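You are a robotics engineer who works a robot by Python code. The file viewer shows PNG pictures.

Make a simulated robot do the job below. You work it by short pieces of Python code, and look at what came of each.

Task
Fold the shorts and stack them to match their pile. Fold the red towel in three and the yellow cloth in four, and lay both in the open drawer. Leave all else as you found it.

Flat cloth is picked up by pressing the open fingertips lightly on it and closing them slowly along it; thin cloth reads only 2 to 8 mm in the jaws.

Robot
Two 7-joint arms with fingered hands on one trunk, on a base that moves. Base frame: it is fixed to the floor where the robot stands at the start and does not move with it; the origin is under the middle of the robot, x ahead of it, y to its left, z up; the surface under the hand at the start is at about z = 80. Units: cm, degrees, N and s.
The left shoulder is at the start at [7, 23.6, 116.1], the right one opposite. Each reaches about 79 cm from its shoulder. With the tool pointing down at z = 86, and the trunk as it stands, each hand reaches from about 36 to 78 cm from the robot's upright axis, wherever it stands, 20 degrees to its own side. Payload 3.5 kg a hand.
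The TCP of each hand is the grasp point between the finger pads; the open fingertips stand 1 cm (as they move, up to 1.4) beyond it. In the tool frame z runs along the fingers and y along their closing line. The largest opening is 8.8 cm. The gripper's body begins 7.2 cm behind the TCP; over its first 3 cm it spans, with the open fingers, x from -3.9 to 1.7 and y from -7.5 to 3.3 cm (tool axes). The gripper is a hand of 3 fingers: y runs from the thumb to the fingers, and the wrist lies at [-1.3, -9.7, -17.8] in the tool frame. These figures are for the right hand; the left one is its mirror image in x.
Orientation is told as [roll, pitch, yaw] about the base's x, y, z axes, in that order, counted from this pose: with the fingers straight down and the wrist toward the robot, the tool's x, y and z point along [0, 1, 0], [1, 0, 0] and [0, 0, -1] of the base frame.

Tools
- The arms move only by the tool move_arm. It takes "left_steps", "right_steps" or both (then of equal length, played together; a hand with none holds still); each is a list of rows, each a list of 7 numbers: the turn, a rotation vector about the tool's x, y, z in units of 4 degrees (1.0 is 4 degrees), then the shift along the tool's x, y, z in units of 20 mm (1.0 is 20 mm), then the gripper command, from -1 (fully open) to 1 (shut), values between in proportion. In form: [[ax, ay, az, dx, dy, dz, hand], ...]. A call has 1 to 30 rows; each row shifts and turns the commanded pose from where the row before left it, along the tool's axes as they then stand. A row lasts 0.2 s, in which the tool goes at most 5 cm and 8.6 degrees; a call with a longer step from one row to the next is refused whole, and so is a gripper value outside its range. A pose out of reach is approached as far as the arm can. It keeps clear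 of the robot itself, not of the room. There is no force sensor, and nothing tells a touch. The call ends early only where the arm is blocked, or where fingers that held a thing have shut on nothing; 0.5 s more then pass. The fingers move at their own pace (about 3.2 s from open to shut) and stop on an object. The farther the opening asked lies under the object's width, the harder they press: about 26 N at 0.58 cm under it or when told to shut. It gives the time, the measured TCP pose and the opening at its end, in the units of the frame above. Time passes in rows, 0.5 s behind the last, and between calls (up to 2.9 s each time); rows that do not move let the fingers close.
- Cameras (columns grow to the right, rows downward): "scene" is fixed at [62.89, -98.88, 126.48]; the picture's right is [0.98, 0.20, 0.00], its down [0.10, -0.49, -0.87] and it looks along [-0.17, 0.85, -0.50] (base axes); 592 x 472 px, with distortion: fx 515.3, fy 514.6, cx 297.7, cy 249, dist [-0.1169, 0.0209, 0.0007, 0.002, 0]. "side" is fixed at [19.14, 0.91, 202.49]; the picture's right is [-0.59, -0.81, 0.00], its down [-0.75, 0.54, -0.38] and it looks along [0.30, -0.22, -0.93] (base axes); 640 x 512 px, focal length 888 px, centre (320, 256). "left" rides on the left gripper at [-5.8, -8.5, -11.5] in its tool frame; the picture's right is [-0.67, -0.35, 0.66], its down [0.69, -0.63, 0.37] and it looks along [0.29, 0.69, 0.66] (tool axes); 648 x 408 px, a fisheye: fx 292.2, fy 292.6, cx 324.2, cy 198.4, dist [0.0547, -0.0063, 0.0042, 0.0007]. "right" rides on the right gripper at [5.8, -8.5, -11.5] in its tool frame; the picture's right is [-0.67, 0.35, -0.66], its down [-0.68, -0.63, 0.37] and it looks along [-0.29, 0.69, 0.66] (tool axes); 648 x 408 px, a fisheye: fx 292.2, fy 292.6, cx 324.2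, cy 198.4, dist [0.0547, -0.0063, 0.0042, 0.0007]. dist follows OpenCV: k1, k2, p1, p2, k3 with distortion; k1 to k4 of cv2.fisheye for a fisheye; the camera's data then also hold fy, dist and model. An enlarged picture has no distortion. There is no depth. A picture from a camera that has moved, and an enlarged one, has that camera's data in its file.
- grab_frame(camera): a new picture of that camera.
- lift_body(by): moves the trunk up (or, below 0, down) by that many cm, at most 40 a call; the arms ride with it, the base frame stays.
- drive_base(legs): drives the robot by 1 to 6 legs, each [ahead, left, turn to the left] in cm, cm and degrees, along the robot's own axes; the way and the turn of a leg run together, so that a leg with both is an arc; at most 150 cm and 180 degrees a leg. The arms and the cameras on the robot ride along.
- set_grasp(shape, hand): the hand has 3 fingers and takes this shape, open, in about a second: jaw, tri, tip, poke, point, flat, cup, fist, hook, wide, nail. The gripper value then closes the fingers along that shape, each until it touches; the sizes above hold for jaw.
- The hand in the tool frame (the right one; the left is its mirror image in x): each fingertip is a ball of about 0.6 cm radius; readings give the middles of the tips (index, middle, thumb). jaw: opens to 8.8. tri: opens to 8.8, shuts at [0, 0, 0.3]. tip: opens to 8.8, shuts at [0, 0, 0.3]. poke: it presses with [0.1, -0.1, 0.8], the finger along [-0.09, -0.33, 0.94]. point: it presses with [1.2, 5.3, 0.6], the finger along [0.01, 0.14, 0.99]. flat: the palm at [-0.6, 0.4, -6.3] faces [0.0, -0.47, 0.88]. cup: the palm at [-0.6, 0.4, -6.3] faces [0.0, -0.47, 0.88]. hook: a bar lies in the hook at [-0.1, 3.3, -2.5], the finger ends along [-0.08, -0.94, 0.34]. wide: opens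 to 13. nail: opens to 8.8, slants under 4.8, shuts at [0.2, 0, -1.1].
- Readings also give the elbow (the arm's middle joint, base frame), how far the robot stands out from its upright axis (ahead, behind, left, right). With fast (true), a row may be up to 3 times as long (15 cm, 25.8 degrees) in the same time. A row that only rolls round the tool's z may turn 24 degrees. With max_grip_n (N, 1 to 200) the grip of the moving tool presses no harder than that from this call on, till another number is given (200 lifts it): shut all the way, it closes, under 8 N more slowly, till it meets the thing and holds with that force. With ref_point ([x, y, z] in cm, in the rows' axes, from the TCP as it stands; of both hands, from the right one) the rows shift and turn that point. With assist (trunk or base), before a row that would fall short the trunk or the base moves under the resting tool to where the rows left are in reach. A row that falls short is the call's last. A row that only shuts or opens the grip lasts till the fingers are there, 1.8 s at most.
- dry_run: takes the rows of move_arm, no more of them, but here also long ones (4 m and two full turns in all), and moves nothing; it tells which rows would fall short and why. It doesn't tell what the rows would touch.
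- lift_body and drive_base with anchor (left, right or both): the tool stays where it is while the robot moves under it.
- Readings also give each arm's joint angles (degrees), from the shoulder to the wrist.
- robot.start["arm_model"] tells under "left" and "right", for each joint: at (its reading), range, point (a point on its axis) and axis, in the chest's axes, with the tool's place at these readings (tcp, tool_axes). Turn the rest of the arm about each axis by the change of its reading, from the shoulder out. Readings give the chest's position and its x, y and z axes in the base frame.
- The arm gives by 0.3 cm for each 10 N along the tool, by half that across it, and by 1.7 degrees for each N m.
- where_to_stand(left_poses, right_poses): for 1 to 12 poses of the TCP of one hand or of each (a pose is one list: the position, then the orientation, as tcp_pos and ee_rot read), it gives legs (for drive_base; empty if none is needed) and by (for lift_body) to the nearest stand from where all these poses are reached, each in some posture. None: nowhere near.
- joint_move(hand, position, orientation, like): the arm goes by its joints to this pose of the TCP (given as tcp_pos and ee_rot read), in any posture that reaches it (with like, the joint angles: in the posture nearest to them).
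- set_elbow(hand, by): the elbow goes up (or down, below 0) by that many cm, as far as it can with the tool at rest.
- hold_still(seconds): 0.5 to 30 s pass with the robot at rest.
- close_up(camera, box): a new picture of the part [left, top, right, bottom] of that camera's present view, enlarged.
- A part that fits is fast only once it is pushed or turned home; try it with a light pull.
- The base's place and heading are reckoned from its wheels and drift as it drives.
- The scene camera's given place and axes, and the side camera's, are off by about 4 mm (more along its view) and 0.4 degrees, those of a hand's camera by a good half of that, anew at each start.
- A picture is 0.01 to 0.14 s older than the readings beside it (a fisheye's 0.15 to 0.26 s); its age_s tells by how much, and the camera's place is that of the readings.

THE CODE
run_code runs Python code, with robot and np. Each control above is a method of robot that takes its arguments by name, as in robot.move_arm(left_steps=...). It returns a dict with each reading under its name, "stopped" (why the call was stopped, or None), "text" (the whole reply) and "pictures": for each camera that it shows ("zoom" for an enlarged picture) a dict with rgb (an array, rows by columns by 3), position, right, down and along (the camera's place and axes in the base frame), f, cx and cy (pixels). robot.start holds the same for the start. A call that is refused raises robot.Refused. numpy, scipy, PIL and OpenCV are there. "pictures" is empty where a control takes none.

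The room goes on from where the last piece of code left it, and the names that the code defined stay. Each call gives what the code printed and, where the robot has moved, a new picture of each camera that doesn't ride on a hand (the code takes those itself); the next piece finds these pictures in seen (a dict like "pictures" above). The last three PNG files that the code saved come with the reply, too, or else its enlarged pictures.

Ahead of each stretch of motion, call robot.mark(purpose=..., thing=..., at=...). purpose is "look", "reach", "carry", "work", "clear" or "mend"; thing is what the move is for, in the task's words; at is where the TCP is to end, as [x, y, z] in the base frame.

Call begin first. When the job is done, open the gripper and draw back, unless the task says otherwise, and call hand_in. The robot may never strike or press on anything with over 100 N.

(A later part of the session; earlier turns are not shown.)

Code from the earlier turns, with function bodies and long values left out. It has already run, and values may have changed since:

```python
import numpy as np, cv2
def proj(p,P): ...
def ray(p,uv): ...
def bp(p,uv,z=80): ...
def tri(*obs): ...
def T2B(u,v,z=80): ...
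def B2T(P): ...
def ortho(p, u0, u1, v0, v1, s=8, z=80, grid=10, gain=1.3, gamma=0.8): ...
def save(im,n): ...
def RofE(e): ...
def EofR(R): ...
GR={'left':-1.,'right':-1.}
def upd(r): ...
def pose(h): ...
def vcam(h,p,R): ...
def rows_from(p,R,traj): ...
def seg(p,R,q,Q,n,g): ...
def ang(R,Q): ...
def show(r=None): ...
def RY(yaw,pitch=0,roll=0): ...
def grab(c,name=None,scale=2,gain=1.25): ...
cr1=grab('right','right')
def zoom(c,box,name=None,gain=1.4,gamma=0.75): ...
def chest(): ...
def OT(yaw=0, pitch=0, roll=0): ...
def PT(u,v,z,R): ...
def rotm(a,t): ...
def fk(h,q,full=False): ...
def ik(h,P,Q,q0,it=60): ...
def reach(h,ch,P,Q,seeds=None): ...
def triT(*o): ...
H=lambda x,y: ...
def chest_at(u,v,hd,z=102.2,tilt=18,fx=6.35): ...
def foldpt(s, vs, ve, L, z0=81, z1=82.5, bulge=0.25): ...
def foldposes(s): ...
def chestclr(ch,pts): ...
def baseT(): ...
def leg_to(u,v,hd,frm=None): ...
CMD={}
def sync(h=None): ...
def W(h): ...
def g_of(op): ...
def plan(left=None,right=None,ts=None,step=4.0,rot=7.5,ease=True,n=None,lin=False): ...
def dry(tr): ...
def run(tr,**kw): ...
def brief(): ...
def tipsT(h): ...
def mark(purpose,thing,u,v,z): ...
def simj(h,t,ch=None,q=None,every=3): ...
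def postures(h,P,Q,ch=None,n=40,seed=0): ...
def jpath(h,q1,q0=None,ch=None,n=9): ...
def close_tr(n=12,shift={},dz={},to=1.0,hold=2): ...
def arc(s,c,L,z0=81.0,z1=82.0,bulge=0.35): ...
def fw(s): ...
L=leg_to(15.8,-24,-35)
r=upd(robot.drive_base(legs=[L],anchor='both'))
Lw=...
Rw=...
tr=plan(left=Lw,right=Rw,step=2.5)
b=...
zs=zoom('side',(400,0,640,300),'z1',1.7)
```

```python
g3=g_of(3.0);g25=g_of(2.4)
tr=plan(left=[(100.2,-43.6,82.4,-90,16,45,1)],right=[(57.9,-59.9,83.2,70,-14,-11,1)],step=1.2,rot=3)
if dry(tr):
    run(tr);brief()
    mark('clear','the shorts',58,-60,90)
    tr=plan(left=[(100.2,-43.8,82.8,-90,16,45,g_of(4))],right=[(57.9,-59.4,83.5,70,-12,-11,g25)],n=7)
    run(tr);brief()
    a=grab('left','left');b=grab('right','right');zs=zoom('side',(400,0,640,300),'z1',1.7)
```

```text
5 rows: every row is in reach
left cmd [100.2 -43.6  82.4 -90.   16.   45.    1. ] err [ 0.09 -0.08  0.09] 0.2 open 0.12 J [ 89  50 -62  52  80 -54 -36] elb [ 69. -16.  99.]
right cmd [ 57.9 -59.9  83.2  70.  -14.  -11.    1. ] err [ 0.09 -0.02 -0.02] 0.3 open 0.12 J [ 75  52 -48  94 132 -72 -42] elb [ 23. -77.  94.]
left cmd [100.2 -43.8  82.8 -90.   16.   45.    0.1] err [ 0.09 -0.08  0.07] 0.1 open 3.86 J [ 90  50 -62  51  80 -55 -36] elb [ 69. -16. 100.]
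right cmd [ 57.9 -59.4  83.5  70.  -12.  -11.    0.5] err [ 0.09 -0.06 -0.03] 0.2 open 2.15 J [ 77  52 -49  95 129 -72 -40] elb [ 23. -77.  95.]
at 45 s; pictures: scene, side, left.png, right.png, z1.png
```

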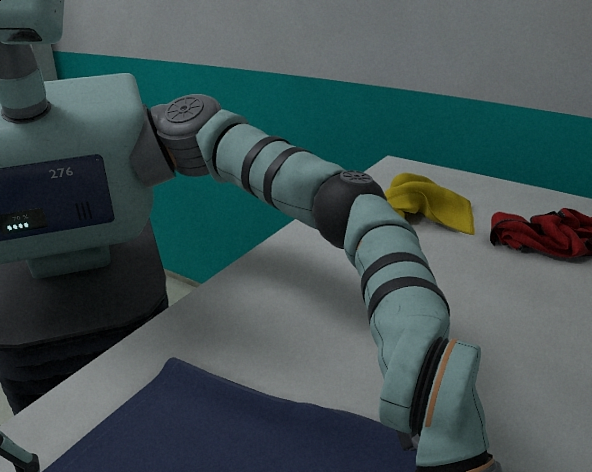

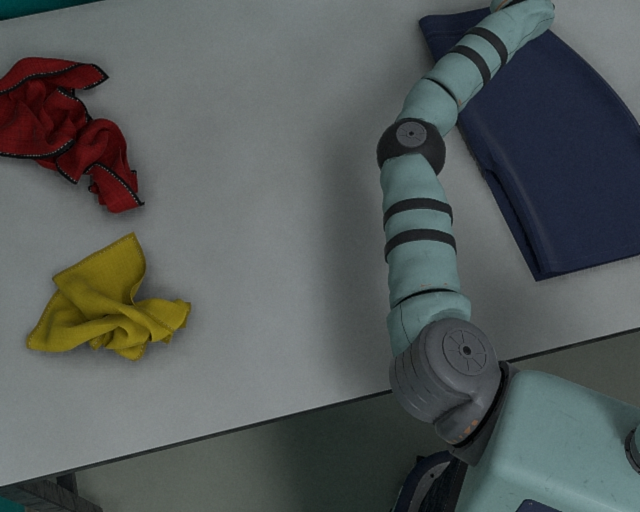

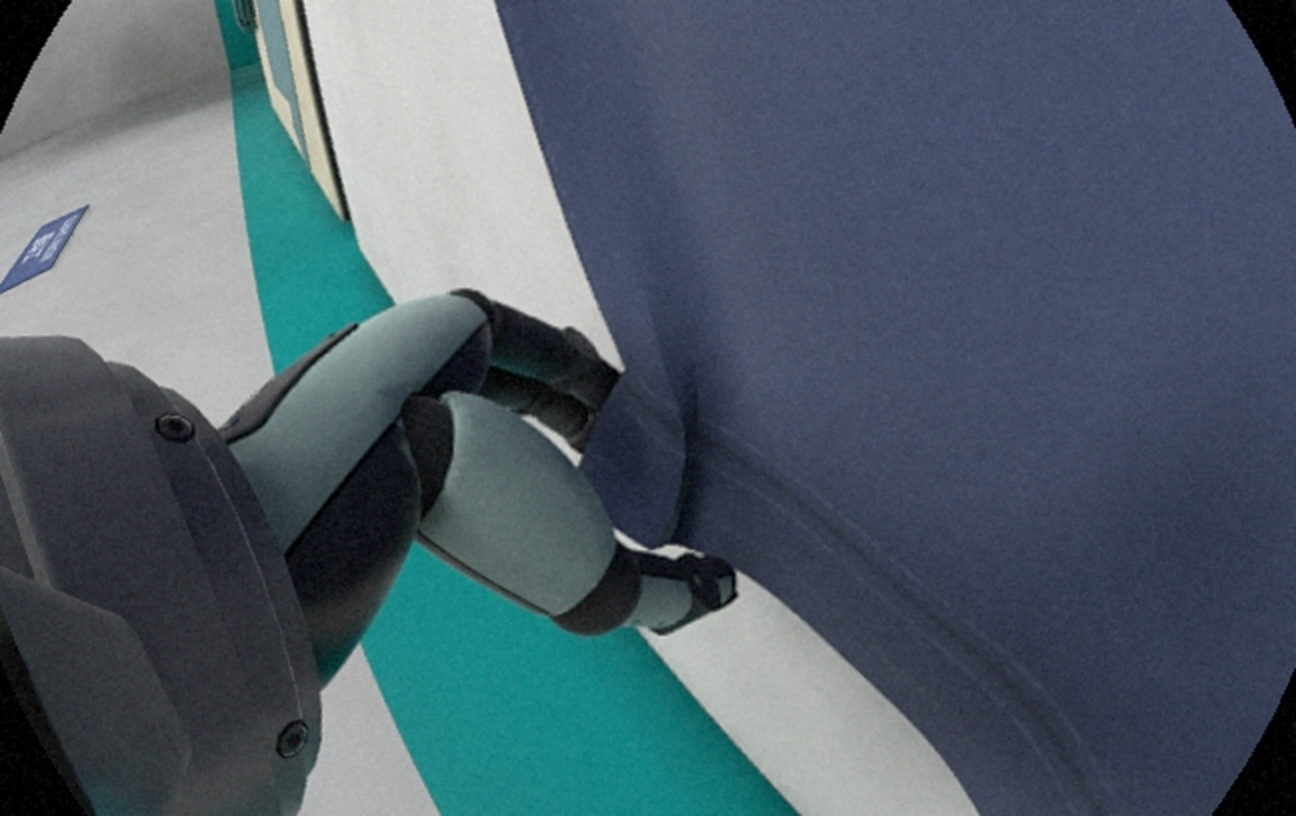

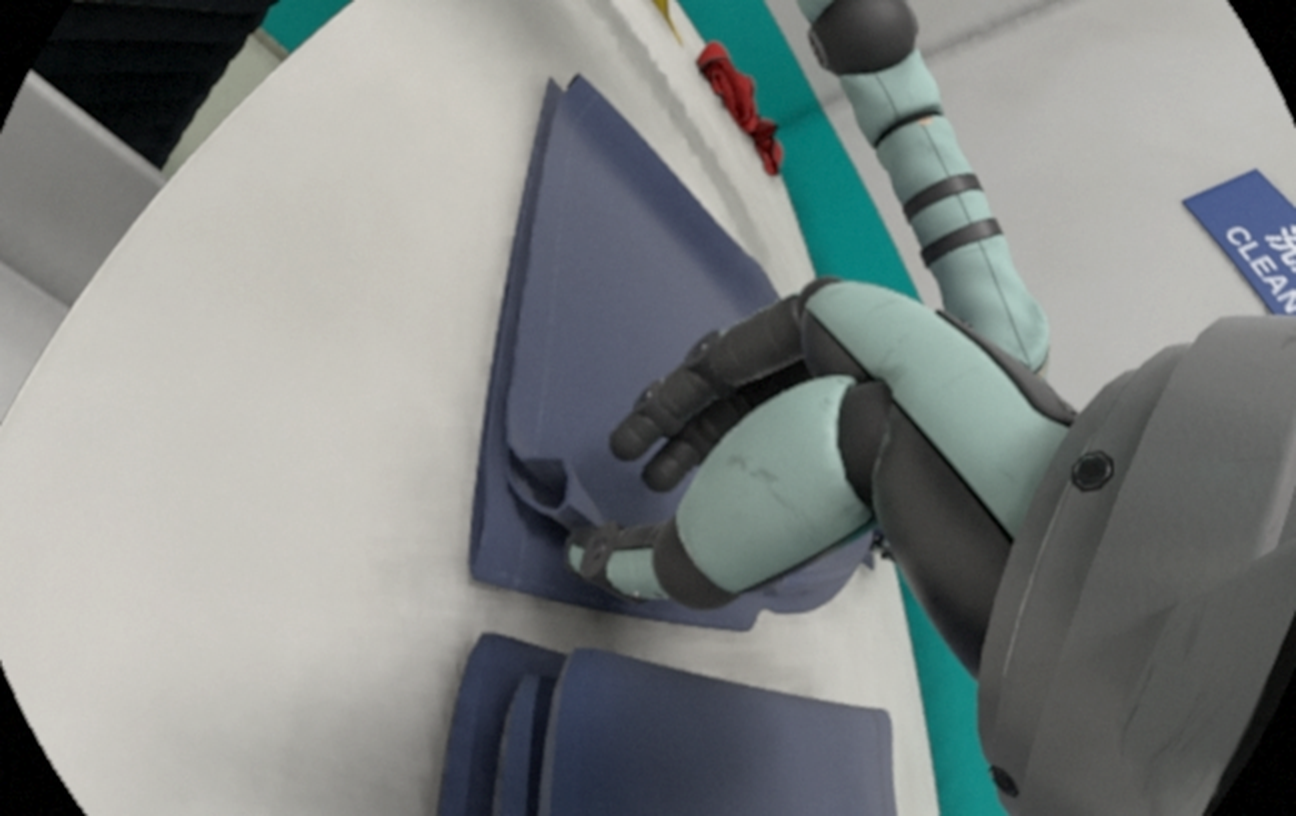

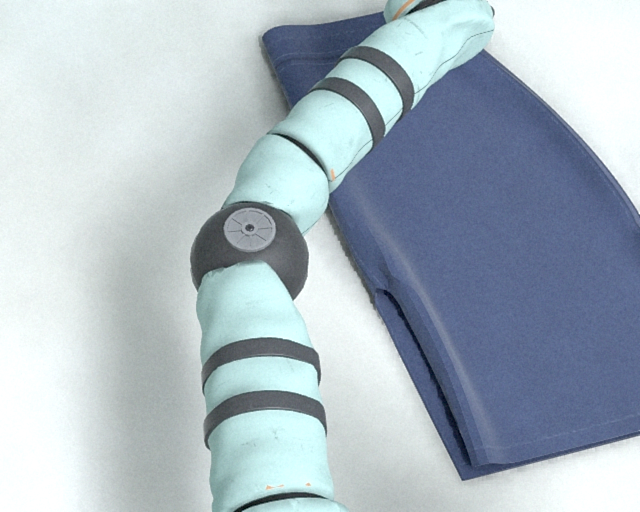

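```python
for z in(77,76,75): print(z,B2T(bp(b,[H(30,70),H(163,183)],z))[:,:2].tolist(),B2T(bp(cr1,[H(441,707)],z))[:,:2].round(1).tolist())
for z in(67,65,63): print(z,B2T(bp(b,[H(0,262),H(72,305)],z))[:,:2].round(1).tolist())
print('table edge',B2T(bp(b,[H(163,183),H(72,305),H(280,62)],80.05)))
import itertools
def ok(h,ch,P,Q,minel=30):
    q,e,pts=reach(h,ch,P,Q,[[90,50,-50,70,100,-70,20],[90,20,-30,70,90,-110,60]])
    return e<.06 and q[3]>minel,q,e,pts
for st in[(16.5,-32,-15),(16.5,-30,-22),(16,-27,-30)]:
    ch=chest_at(*st);print(st)
    for h,P in[('left',(81,-66.5,113)),('left',(56,-66.5,87)),('right',(81,-90,113)),('right',(56,-90,87))]:
        o=[]
        for yaw,pit,rol in[(0,-30,-20),(0,-30,-40),(0,-50,-30),(0,-50,-45),(-20,-45,-20),(-30,-50,0),(-30,-50,-20)]:
            k,q,e,pts=ok(h,ch,T2B(*P),OT(yaw,pit,rol));o.append('%.1f/el%d/j2 %d'%(e,q[3],q[1]))
        print('  ',h,P,o)
```

```text
77 [[39.18909515184367, -53.897651919798925], [44.465801031148715, -54.032422372819994]] [[43.4, -53.2]]
76 [[38.66092197517407, -53.02794935981216], [44.29979023466478, -53.17196967234051]] [[43.2, -53.8]]
75 [[38.13274879850448, -52.15824679982539], [44.13377943818085, -52.31151697186103]] [[42.9, -54.4]]
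67 [[39.6, -53.7], [43.1, -53.4]]
65 [[39.0, -52.7], [42.8, -52.4]]
63 [[38.5, -51.6], [42.5, -51.3]]
table edge [[ 44.97 -56.66  80.05]
 [ 45.11 -60.41  80.05]
 [ 44.8  -50.2   80.05]]
(16.5, -32, -15)
   left (81, -66.5, 113) ['0.0/el27/j2 1', '0.0/el55/j2 14', '0.0/el59/j2 9', '0.0/el66/j2 11', '0.0/el60/j2 15', '0.0/el58/j2 13', '0.0/el64/j2 17']
   left (56, -66.5, 87) ['0.0/el83/j2 -12', '0.0/el96/j2 -5', '0.0/el87/j2 -11', '0.0/el94/j2 -6', '0.0/el97/j2 -3', '0.0/el92/j2 -6', '0.0/el101/j2 1']
   right (81, -90, 113) ['0.0/el59/j2 68', '0.0/el70/j2 68', '0.0/el79/j2 72', '0.0/el81/j2 69', '0.0/el75/j2 69', '0.0/el77/j2 70', '0.0/el75/j2 65']
   right (56, -90, 87) ['0.0/el124/j2 120', '0.0/el130/j2 113', '0.0/el123/j2 99', '0.0/el128/j2 100', '0.0/el130/j2 109', '0.0/el125/j2 101', '0.0/el130/j2 98']
(16.5, -30, -22)
   left (81, -66.5, 113) ['0.0/el40/j2 11', '0.0/el63/j2 21', '0.0/el65/j2 16', '0.0/el72/j2 18', '0.0/el67/j2 23', '0.0/el65/j2 20', '0.0/el71/j2 25']
   left (56, -66.5, 87) ['0.0/el85/j2 -9', '0.0/el98/j2 -2', '0.0/el89/j2 -8', '0.0/el96/j2 -3', '0.0/el99/j2 0', '0.0/el93/j2 -2', '0.0/el103/j2 4']
   right (81, -90, 113) ['0.0/el41/j2 53', '0.0/el55/j2 55', '0.0/el66/j2 59', '0.0/el69/j2 56', '0.0/el62/j2 56', '0.0/el65/j2 57', '0.0/el62/j2 52']
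   right (56, -90, 87) ['0.0/el115/j2 102', '0.0/el123/j2 97', '0.0/el118/j2 71', '0.0/el121/j2 81', '0.0/el123/j2 89', '0.0/el120/j2 75', '0.0/el123/j2 83']
(16, -27, -30)
   left (81, -66.5, 113) ['0.0/el45/j2 19', '0.0/el66/j2 28', '0.0/el68/j2 23', '0.0/el76/j2 25', '0.0/el70/j2 30', '0.0/el68/j2 27', '0.0/el74/j2 32']
   left (56, -66.5, 87) ['0.0/el85/j2 -4', '0.0/el98/j2 1', '0.0/el89/j2 -4', '0.0/el96/j2 0', '0.0/el99/j2 4', '0.0/el93/j2 1', '0.0/el104/j2 9']
   right (81, -90, 113) ['2.7/el8/j2 31', '0.3/el11/j2 29', '0.0/el41/j2 42', '0.0/el45/j2 39', '0.0/el33/j2 37', '0.0/el38/j2 40', '0.0/el33/j2 34']
   right (56, -90, 87) ['0.0/el104/j2 82', '0.0/el111/j2 79', '0.0/el107/j2 60', '0.0/el110/j2 63', '0.0/el112/j2 71', '0.0/el109/j2 62', '0.0/el112/j2 67']
at 45 s; pictures: none, as the robot has not moved
```

```python
def premap(w,new):
    # waypoint w wanted after the drive to 'new' -> waypoint now
    b=baseT();a=np.radians(b[2]-new[2]);d=np.array(w[:2])-new[:2]
    q=b[:2]+np.array([[np.cos(a),-np.sin(a)],[np.sin(a),np.cos(a)]])@d
    return (q[0],q[1],w[2],w[3]+b[2]-new[2],*w[4:])
NEW=np.array([16.3,-28.3,-25]);g75=g_of(7.5)
wl=premap((74,-33,93,0,0,-10,g75),NEW);wr=premap((74,-56,93,0,0,-10,g75),NEW);print(np.round(wl,1),np.round(wr,1))
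tr=plan(left=[(100.4,-45.5,84.5,-90,16,45,g_of(4.5)),(99.5,-46,89,-85,12,42,g_of(5)),(88,-43,94,-50,5,18,g75),wl],
        right=[(57.9,-60,86,70,-11,-11,g25),(58.3,-61,90,66,-8,-11,g3),(62,-64,93,30,-3,-10,g_of(6)),wr],step=3.5)
if dry(tr):
    run(tr);brief()
    mark('reach','the shorts: cross fold',74,-56,93)
    L=leg_to(*NEW);r=upd(robot.drive_base(legs=[L]));print(L,r['stopped'],baseT());sync();brief()
    a=grab('left','left');b=grab('right','right')
```

```text
[ 71.7 -38.7  93.  -10.2   0.  -10.   -0.7] [ 67.6 -61.3  93.  -10.2   0.  -10.   -0.7]
16 rows: every row is in reach
left cmd [ 71.7 -38.7  93.  -10.2   0.  -10.   -0.7] err [-0.01  0.05  0.12] 0.1 open 7.45 J [ 106   80  -72  126   99 -102  133] elb [ 68.  -4. 111.]
right cmd [ 67.6 -61.3  93.  -10.2   0.  -10.   -0.7] err [0.09 0.   0.09] 0.2 open 7.64 J [114  42 -76  87  93 -86  72] elb [ 33. -72. 110.]
[2.76, -3.58, 10.2] None [ 16.09 -27.91 -25.2 ]
left cmd [ 74.  -32.7  93.2  -0.   -0.1 -10.2  -0.7] err [0. 0. 0.] 0.0 open 7.45 J [ 106   80  -72  126   99 -102  133] elb [ 64.   0. 111.]
right cmd [ 74.1 -55.8  93.2  -0.   -0.1 -10.2  -0.7] err [0. 0. 0.] 0.0 open 7.64 J [114  42 -76  87  93 -86  72] elb [ 42. -72. 110.]
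at 50 s; pictures: scene, side, left.png, right.png
```

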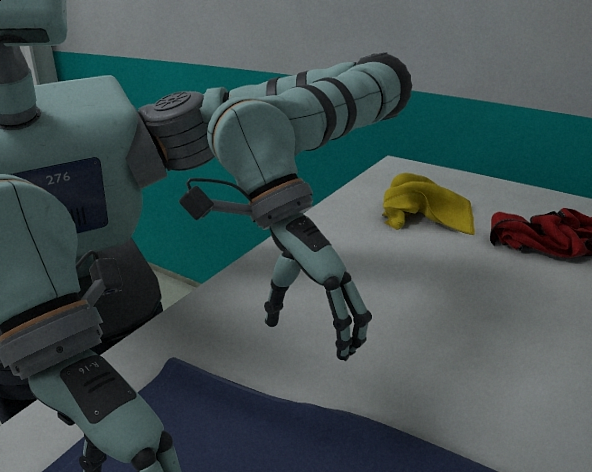

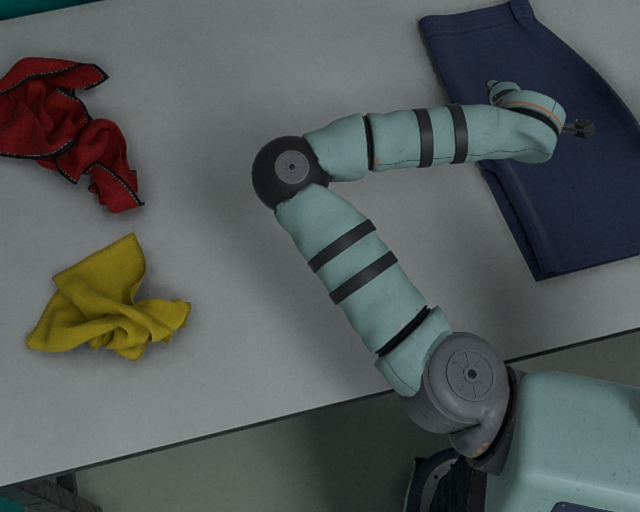

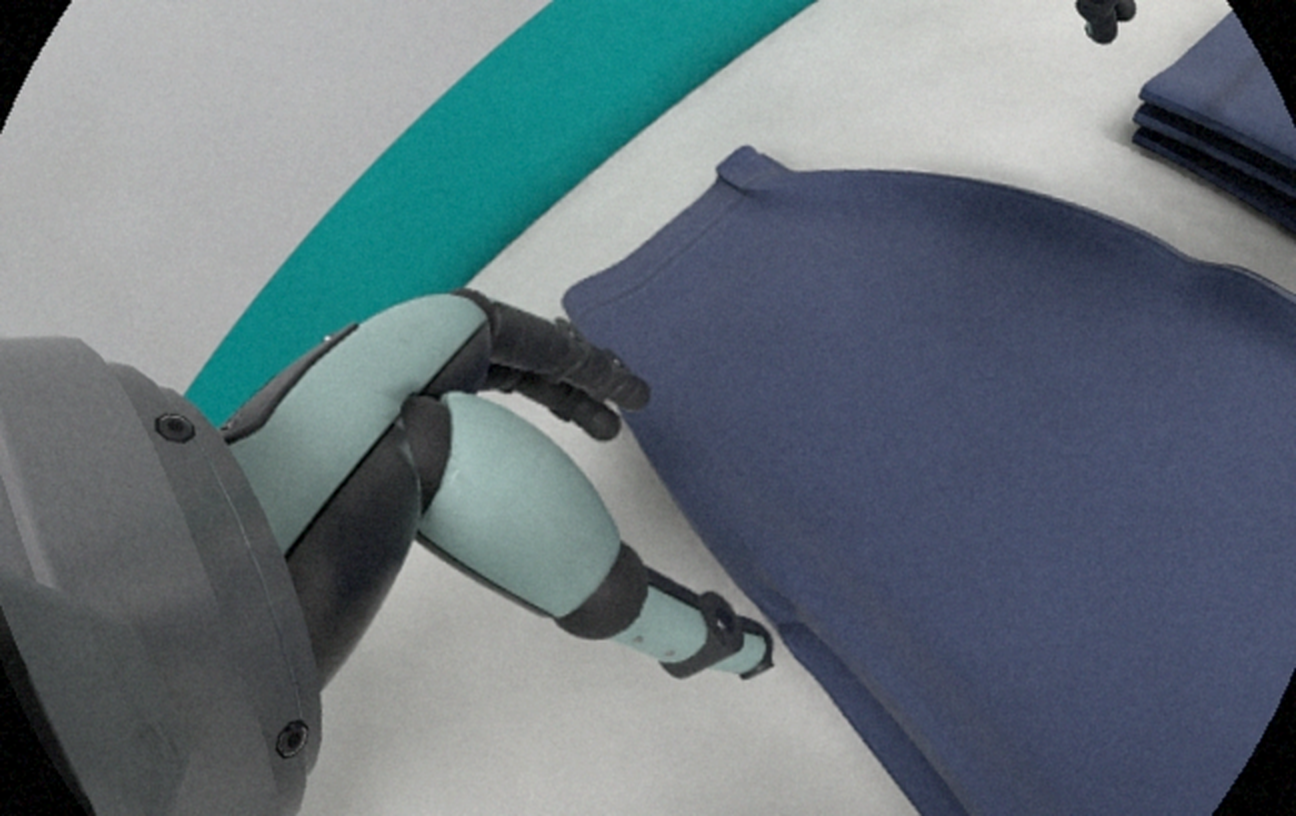

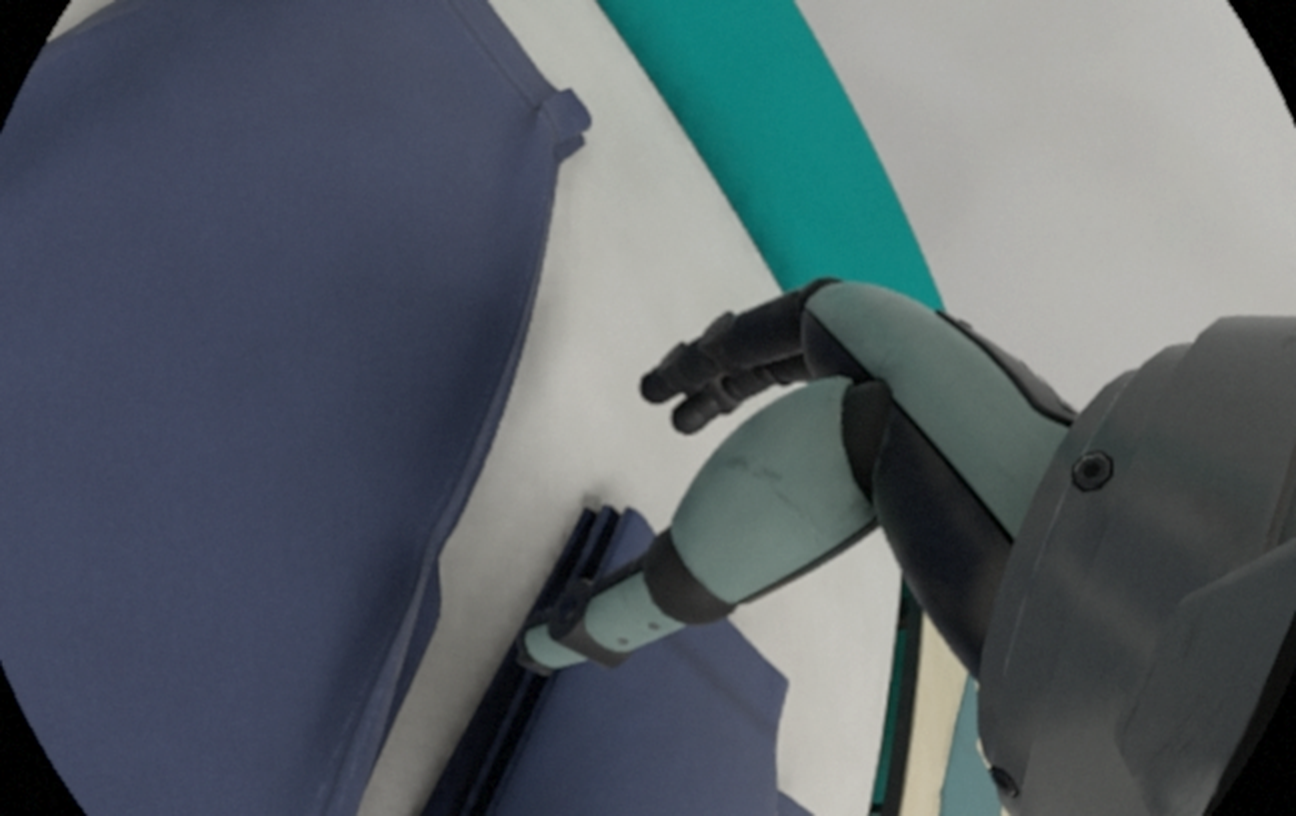

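```python
z1=zoom('left',(330,50,430,130),'z1',1.6)
z2=zoom('right',(120,220,300,408),'z2',1.7)
im1=ortho(a,52,108,-68,-24,14,z=81,grid=5,gain=1.6);im2=ortho(b,52,108,-68,-24,14,z=81,grid=5,gain=1.6)
save(np.hstack([im1,im2]),'o1')
for n,pa,pb in[('pile waistL top',(1141,94),(630,509)),('pile waistL bottom',(1134,139),(589,510)),('curl top',(748,147),(588,118))]:
    print(n,triT((a,H(*pa)),(b,H(*pb))))
```

```text
pile waistL top ([82.4, -63.8, 83.2], [0.03, 0.03])
pile waistL bottom ([83.0, -63.9, 79.7], [0.08, 0.08])
curl top ([101.9, -46.5, 82.6], [0.03, 0.03])
at 50 s; pictures: z1.png, z2.png, o1.png
```

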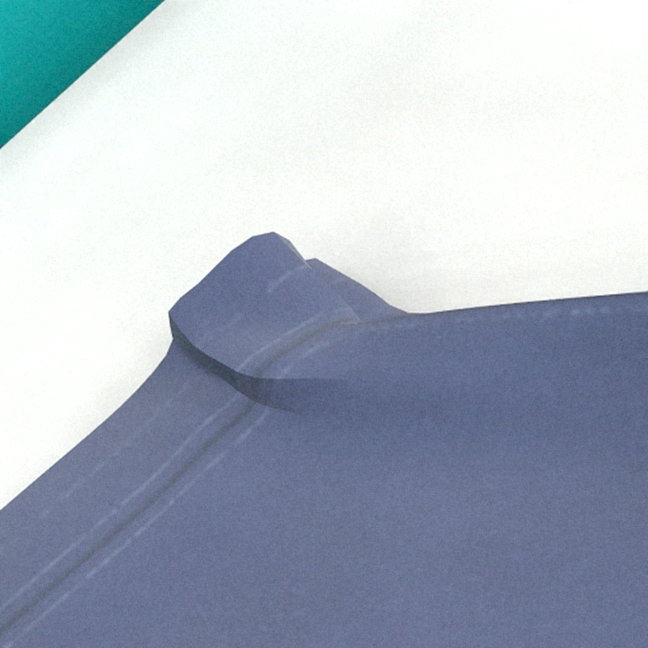

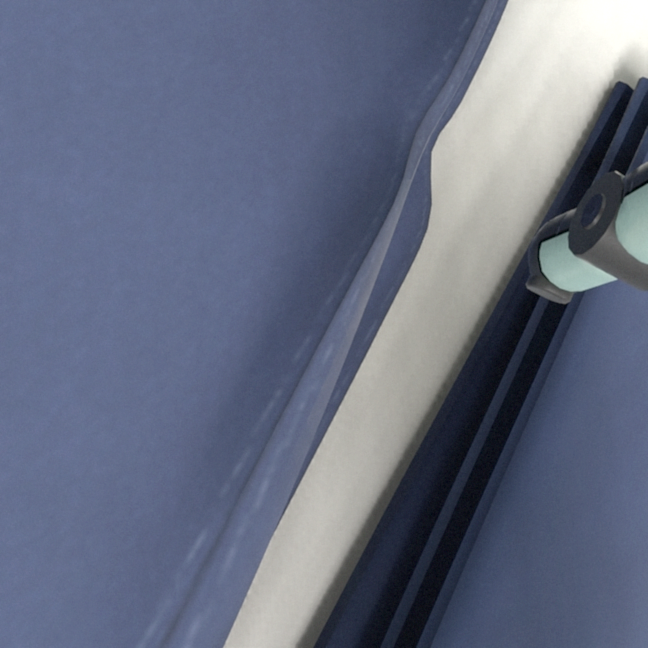

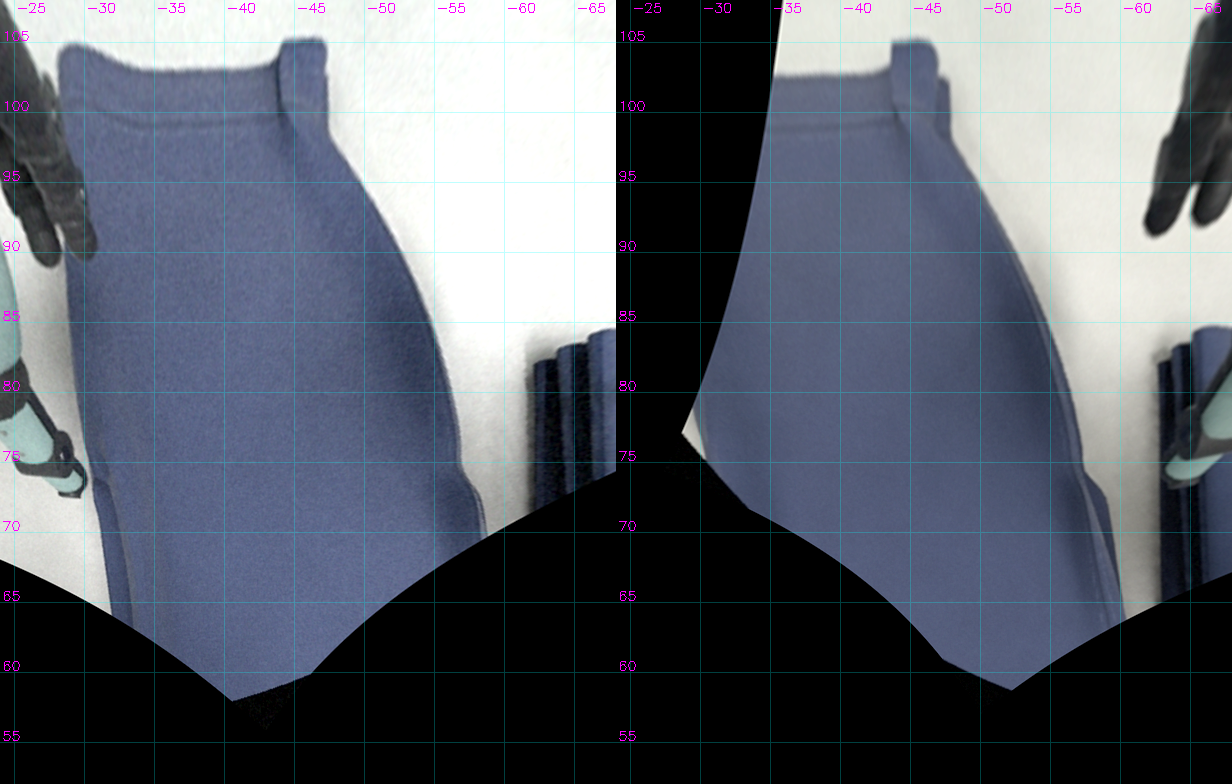

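```python
mark('reach','the shorts: cross fold',75.9,-54.5,81.1)
tr=plan(left=[(74.8,-33.8,85,3,0,-6,g75),(74.9,-34,82.3,3,0,-5,g75),(74.9,-34,81.05,3,0,-5,g75)],right=[(75.7,-54.6,85,6,0,-6,g75),(75.9,-54.5,82.3,6,0,-5,g75),(75.9,-54.5,81.05,6,0,-5,g75)],step=2.0)
if dry(tr):
    run(tr);brief();print(tipsT('left'),tipsT('right'))
    a=grab('left','left');b=grab('right','right')
```

```text
8 rows: every row is in reach
left cmd [ 74.9 -34.   81.    3.    0.   -5.   -0.7] err [-0.   -0.17  0.26] 0.4 open 7.41 J [  95   68  -80  122   82 -102  142] elb [ 66.  -4. 105.]
right cmd [ 75.9 -54.5  81.    6.    0.   -5.   -0.7] err [-0.04 -0.08  0.2 ] 0.4 open 7.68 J [100  37 -76  82  79 -70  62] elb [ 43. -72. 102.]
[[ 79.26 -34.49  81.13]
 [ 79.27 -33.07  80.93]
 [ 70.48 -34.39  80.99]] [[ 80.02 -53.67  80.83]
 [ 80.29 -55.12  80.98]
 [ 71.53 -55.23  80.92]]
at 52 s; pictures: scene, side, left.png, right.png
```

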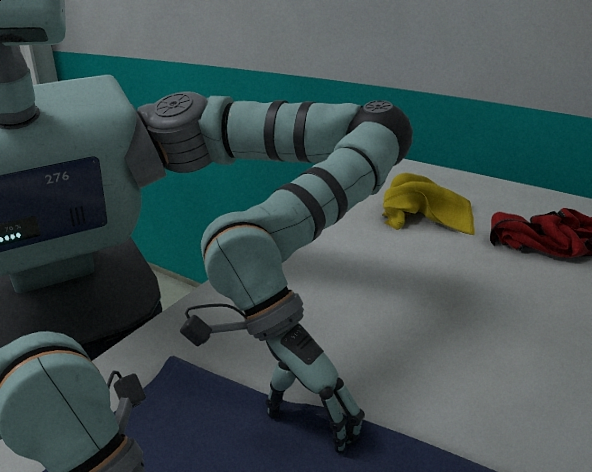

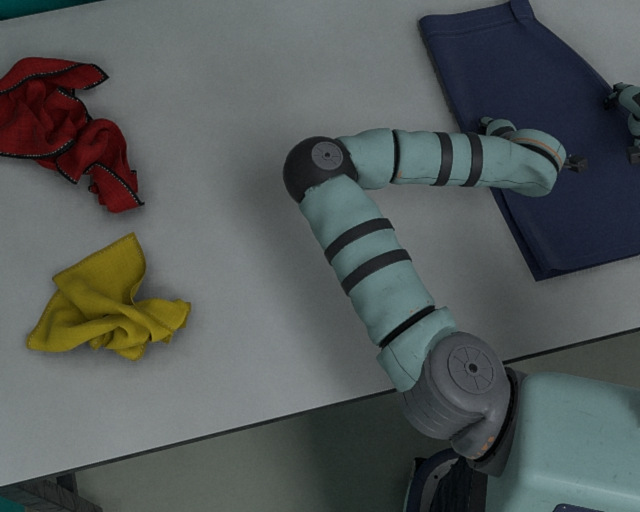

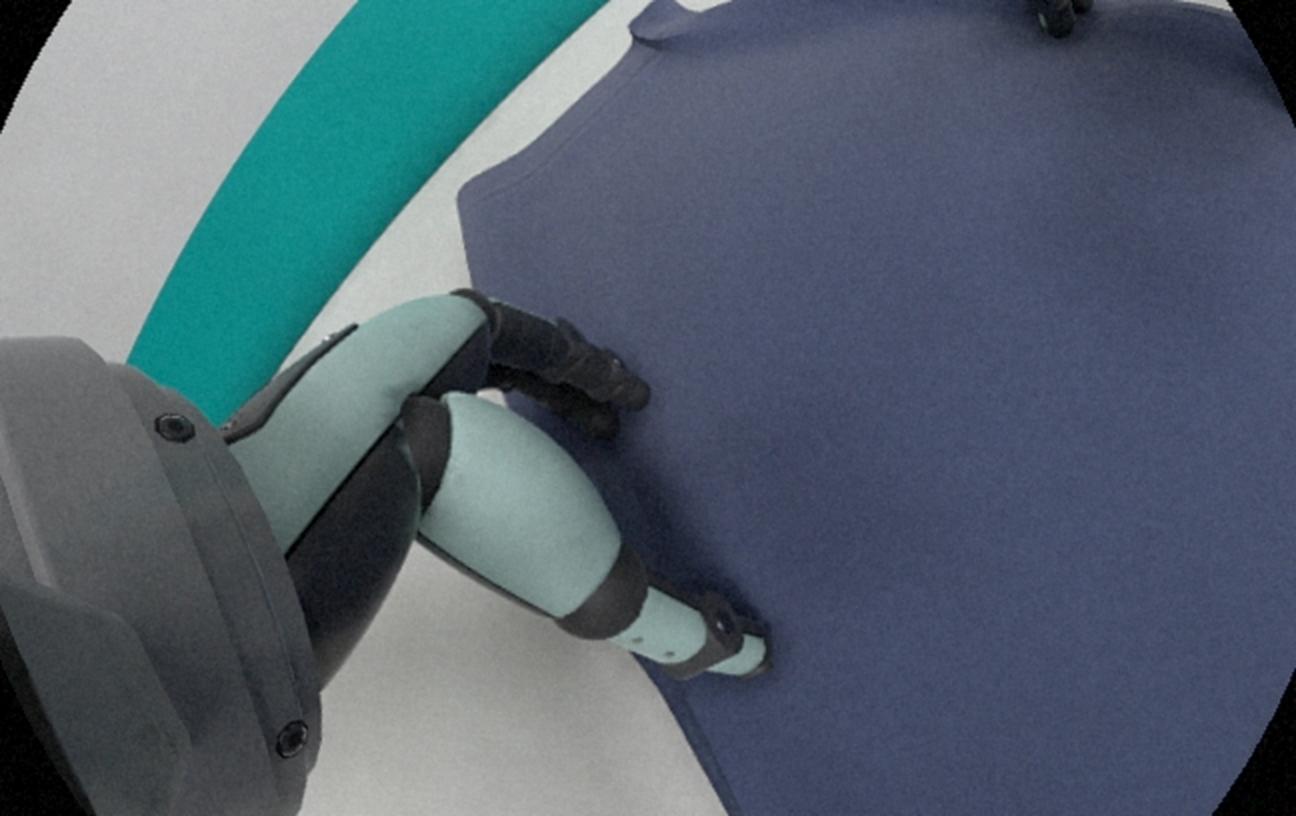

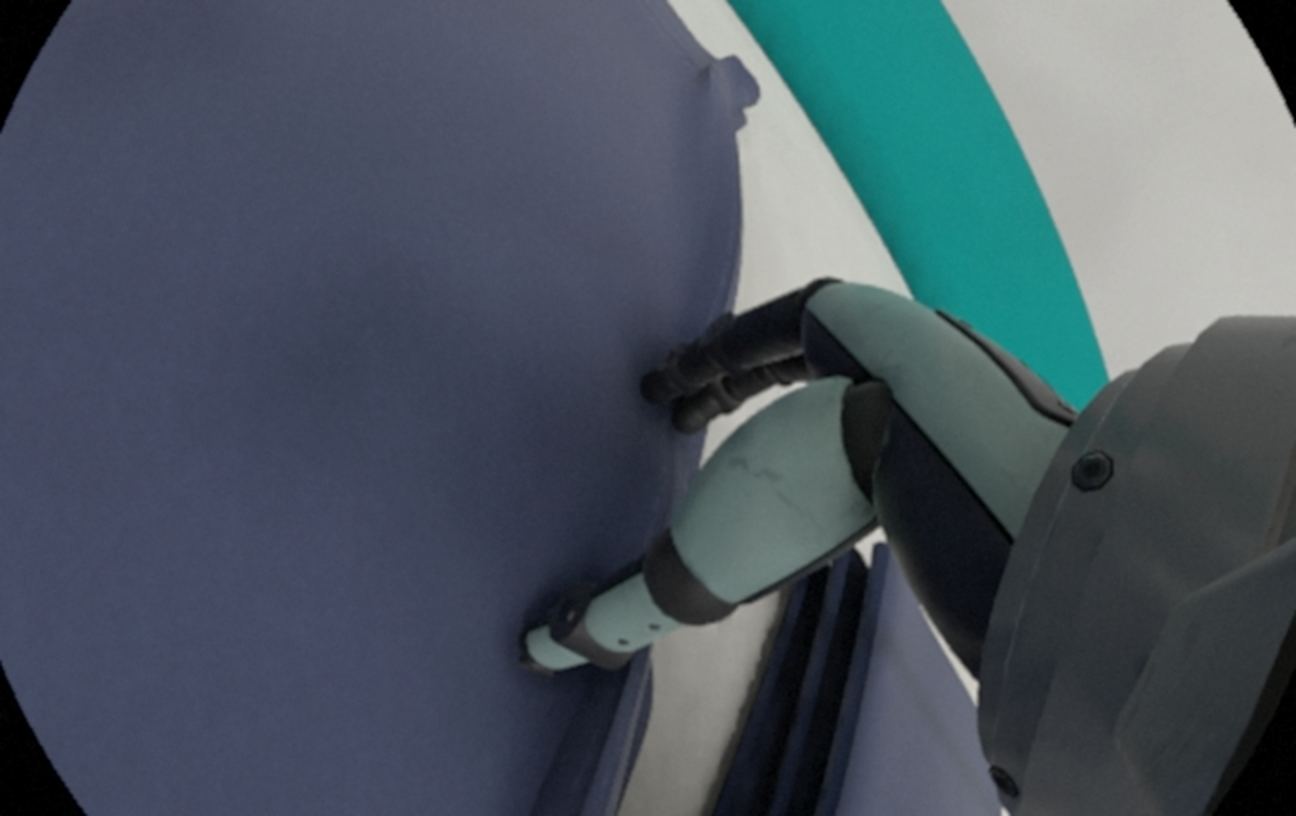

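```python
def close_tr(n=12,shift={},dz={},to=1.0,hold=2):
    tr={}
    for h,s in shift.items():
        p,R=CMD[h];y=R[:,1].copy();y[2]=0;y/=np.linalg.norm(y);g0=GR[h]
        tr[h]=[(p+y*s*t+np.array([0,0,dz.get(h,0)*min(1,2.5*t)]),R,g0+(to-g0)*t) for t in list(np.arange(1,n+1)/n)+[1]*hold]
    return tr
run(close_tr(20,{'left':0,'right':0},{'left':-.25,'right':-.3},hold=3));brief();print(tipsT('left'),tipsT('right'))
a=grab('left','left');b=grab('right','right',gain=1.6);z=zoom('scene',(220,330,400,472),'z1',2.0)
```

```text
left cmd [ 74.9 -34.   80.8   3.    0.   -5.    1. ] err [-0.03 -0.29  0.46] 0.4 open 1.01 J [  95   68  -80  122   82 -102  141] elb [ 67.  -4. 105.]
right cmd [ 75.9 -54.5  80.8   6.    0.   -5.    1. ] err [-0.03 -0.04  0.49] 0.6 open 0.86 J [100  37 -76  82  79 -69  62] elb [ 43. -72. 101.]
[[ 75.95 -34.47  80.94]
 [ 75.81 -33.24  81.02]
 [ 74.36 -34.34  81.23]] [[ 76.76 -53.89  80.81]
 [ 77.12 -55.37  81.06]
 [ 75.42 -54.54  81.15]]
at 65 s; pictures: scene, side, left.png, right.png, z1.png
```

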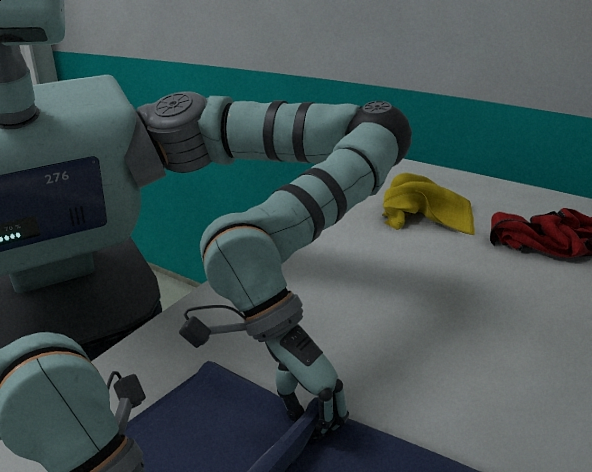

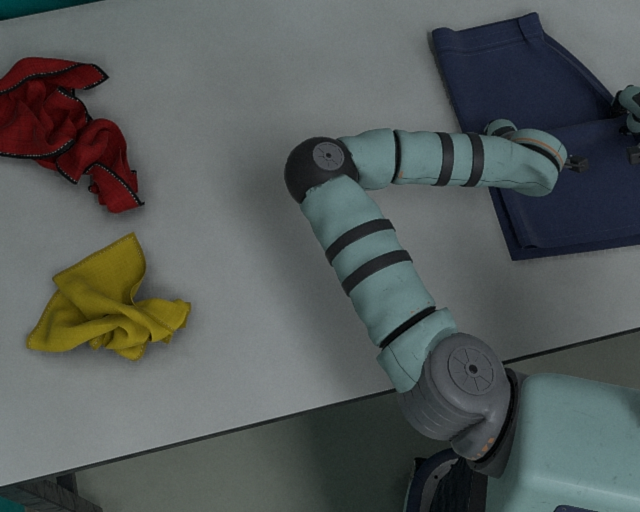

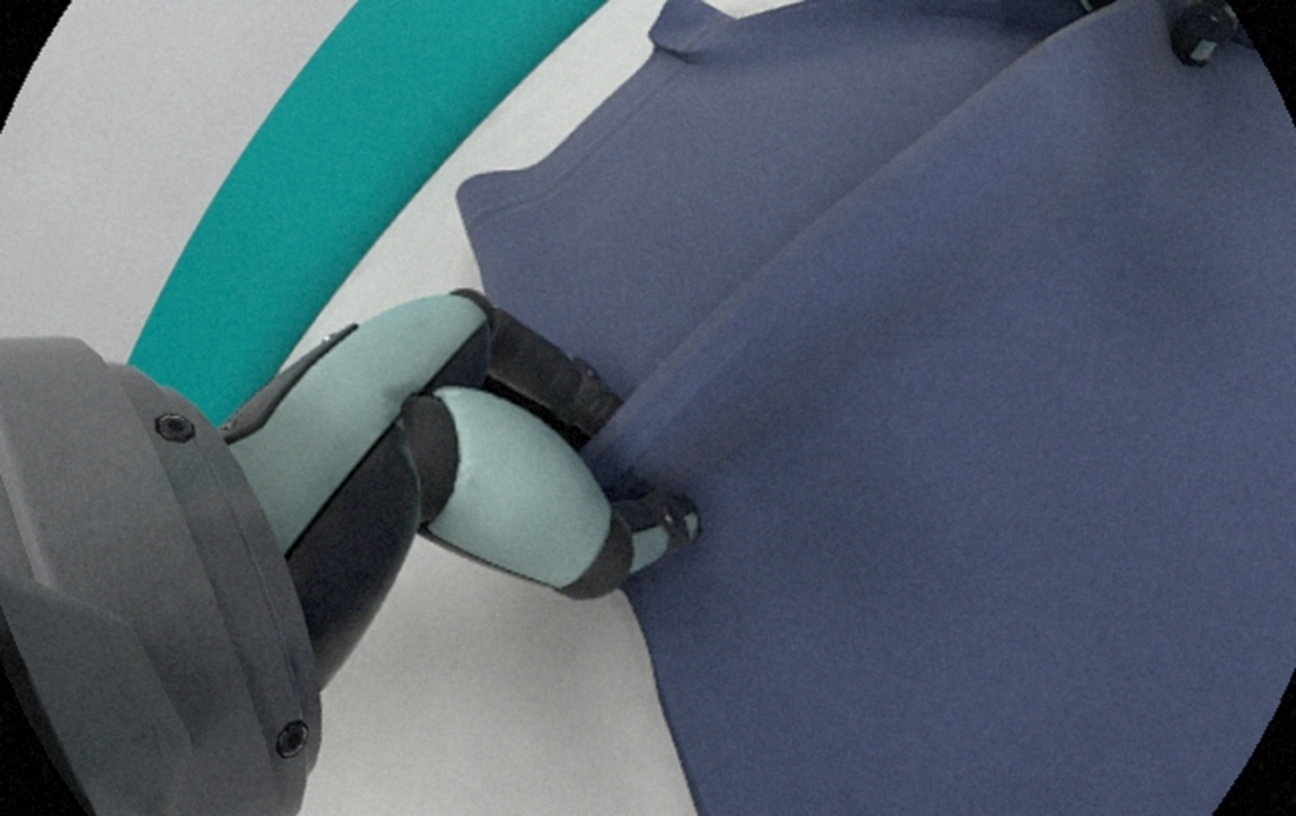

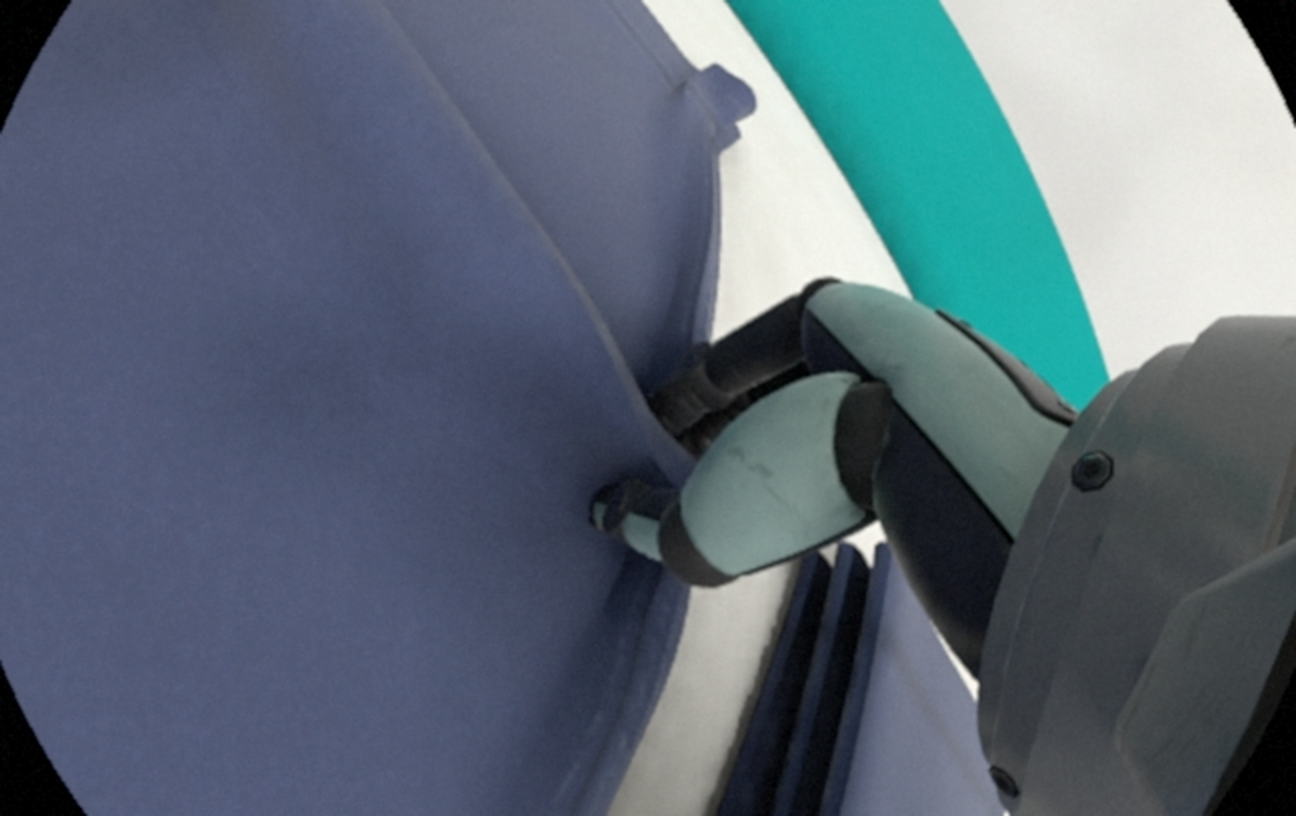

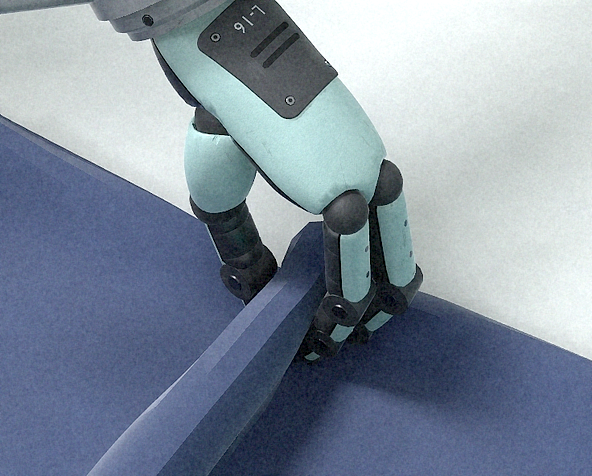

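```python
def both(path,dv=-20.5,du=0.5):
    Lw=[(u,v,z,yaw,pit,rol,g) for (u,v,z,yaw,pit,rol,g) in path]
    Rw=[(u+du,v+dv,z,yaw+2,pit,rol,g) for (u,v,z,yaw,pit,rol,g) in path]
    return dict(left=Lw,right=Rw)
up=[(75.2,-34,86,3,-2,-5,1),(75.6,-34,96,3,-10,-7,1)]
over=[(76.5,-35,106,2,-20,-10,1),(78,-42,112,2,-28,-16,1),(80,-58,112.5,1,-36,-26,1),(81,-67.1,111.5,1,-40,-30,1)]
down=[(79.3,-67.1,107.7,1,-40,-30,1),(72.8,-67.1,103,1,-42,-29,1),(66.3,-67.1,96.5,1,-45,-28,1),(61.4,-67.1,90.5,1,-48,-26,1),(58.9,-67.1,87.2,1,-50,-25,1)]
if dry(plan(**both(up+over+down),step=3.5)):
    mark('work','the shorts: fold crosswise',76,-54.5,96)
    run(plan(**both(up,du=1),step=2.2));brief()
    a=grab('left','left');b=grab('right','right',gain=1.6)
```

```text
28 rows: every row is in reach
left cmd [ 75.6 -34.   96.    3.  -10.   -7.    1. ] err [ 0.07 -0.15 -0.06] 0.4 open 0.47 J [ 112   74  -75  125   98 -114  142] elb [ 65.  -3. 112.]
right cmd [ 76.6 -54.5  96.    5.  -10.   -7.    1. ] err [-0.03 -0.18 -0.2 ] 0.4 open 0.39 J [111  43 -71  88  84 -77  66] elb [ 41. -73. 109.]
at 68 s; pictures: scene, side, left.png, right.png
```

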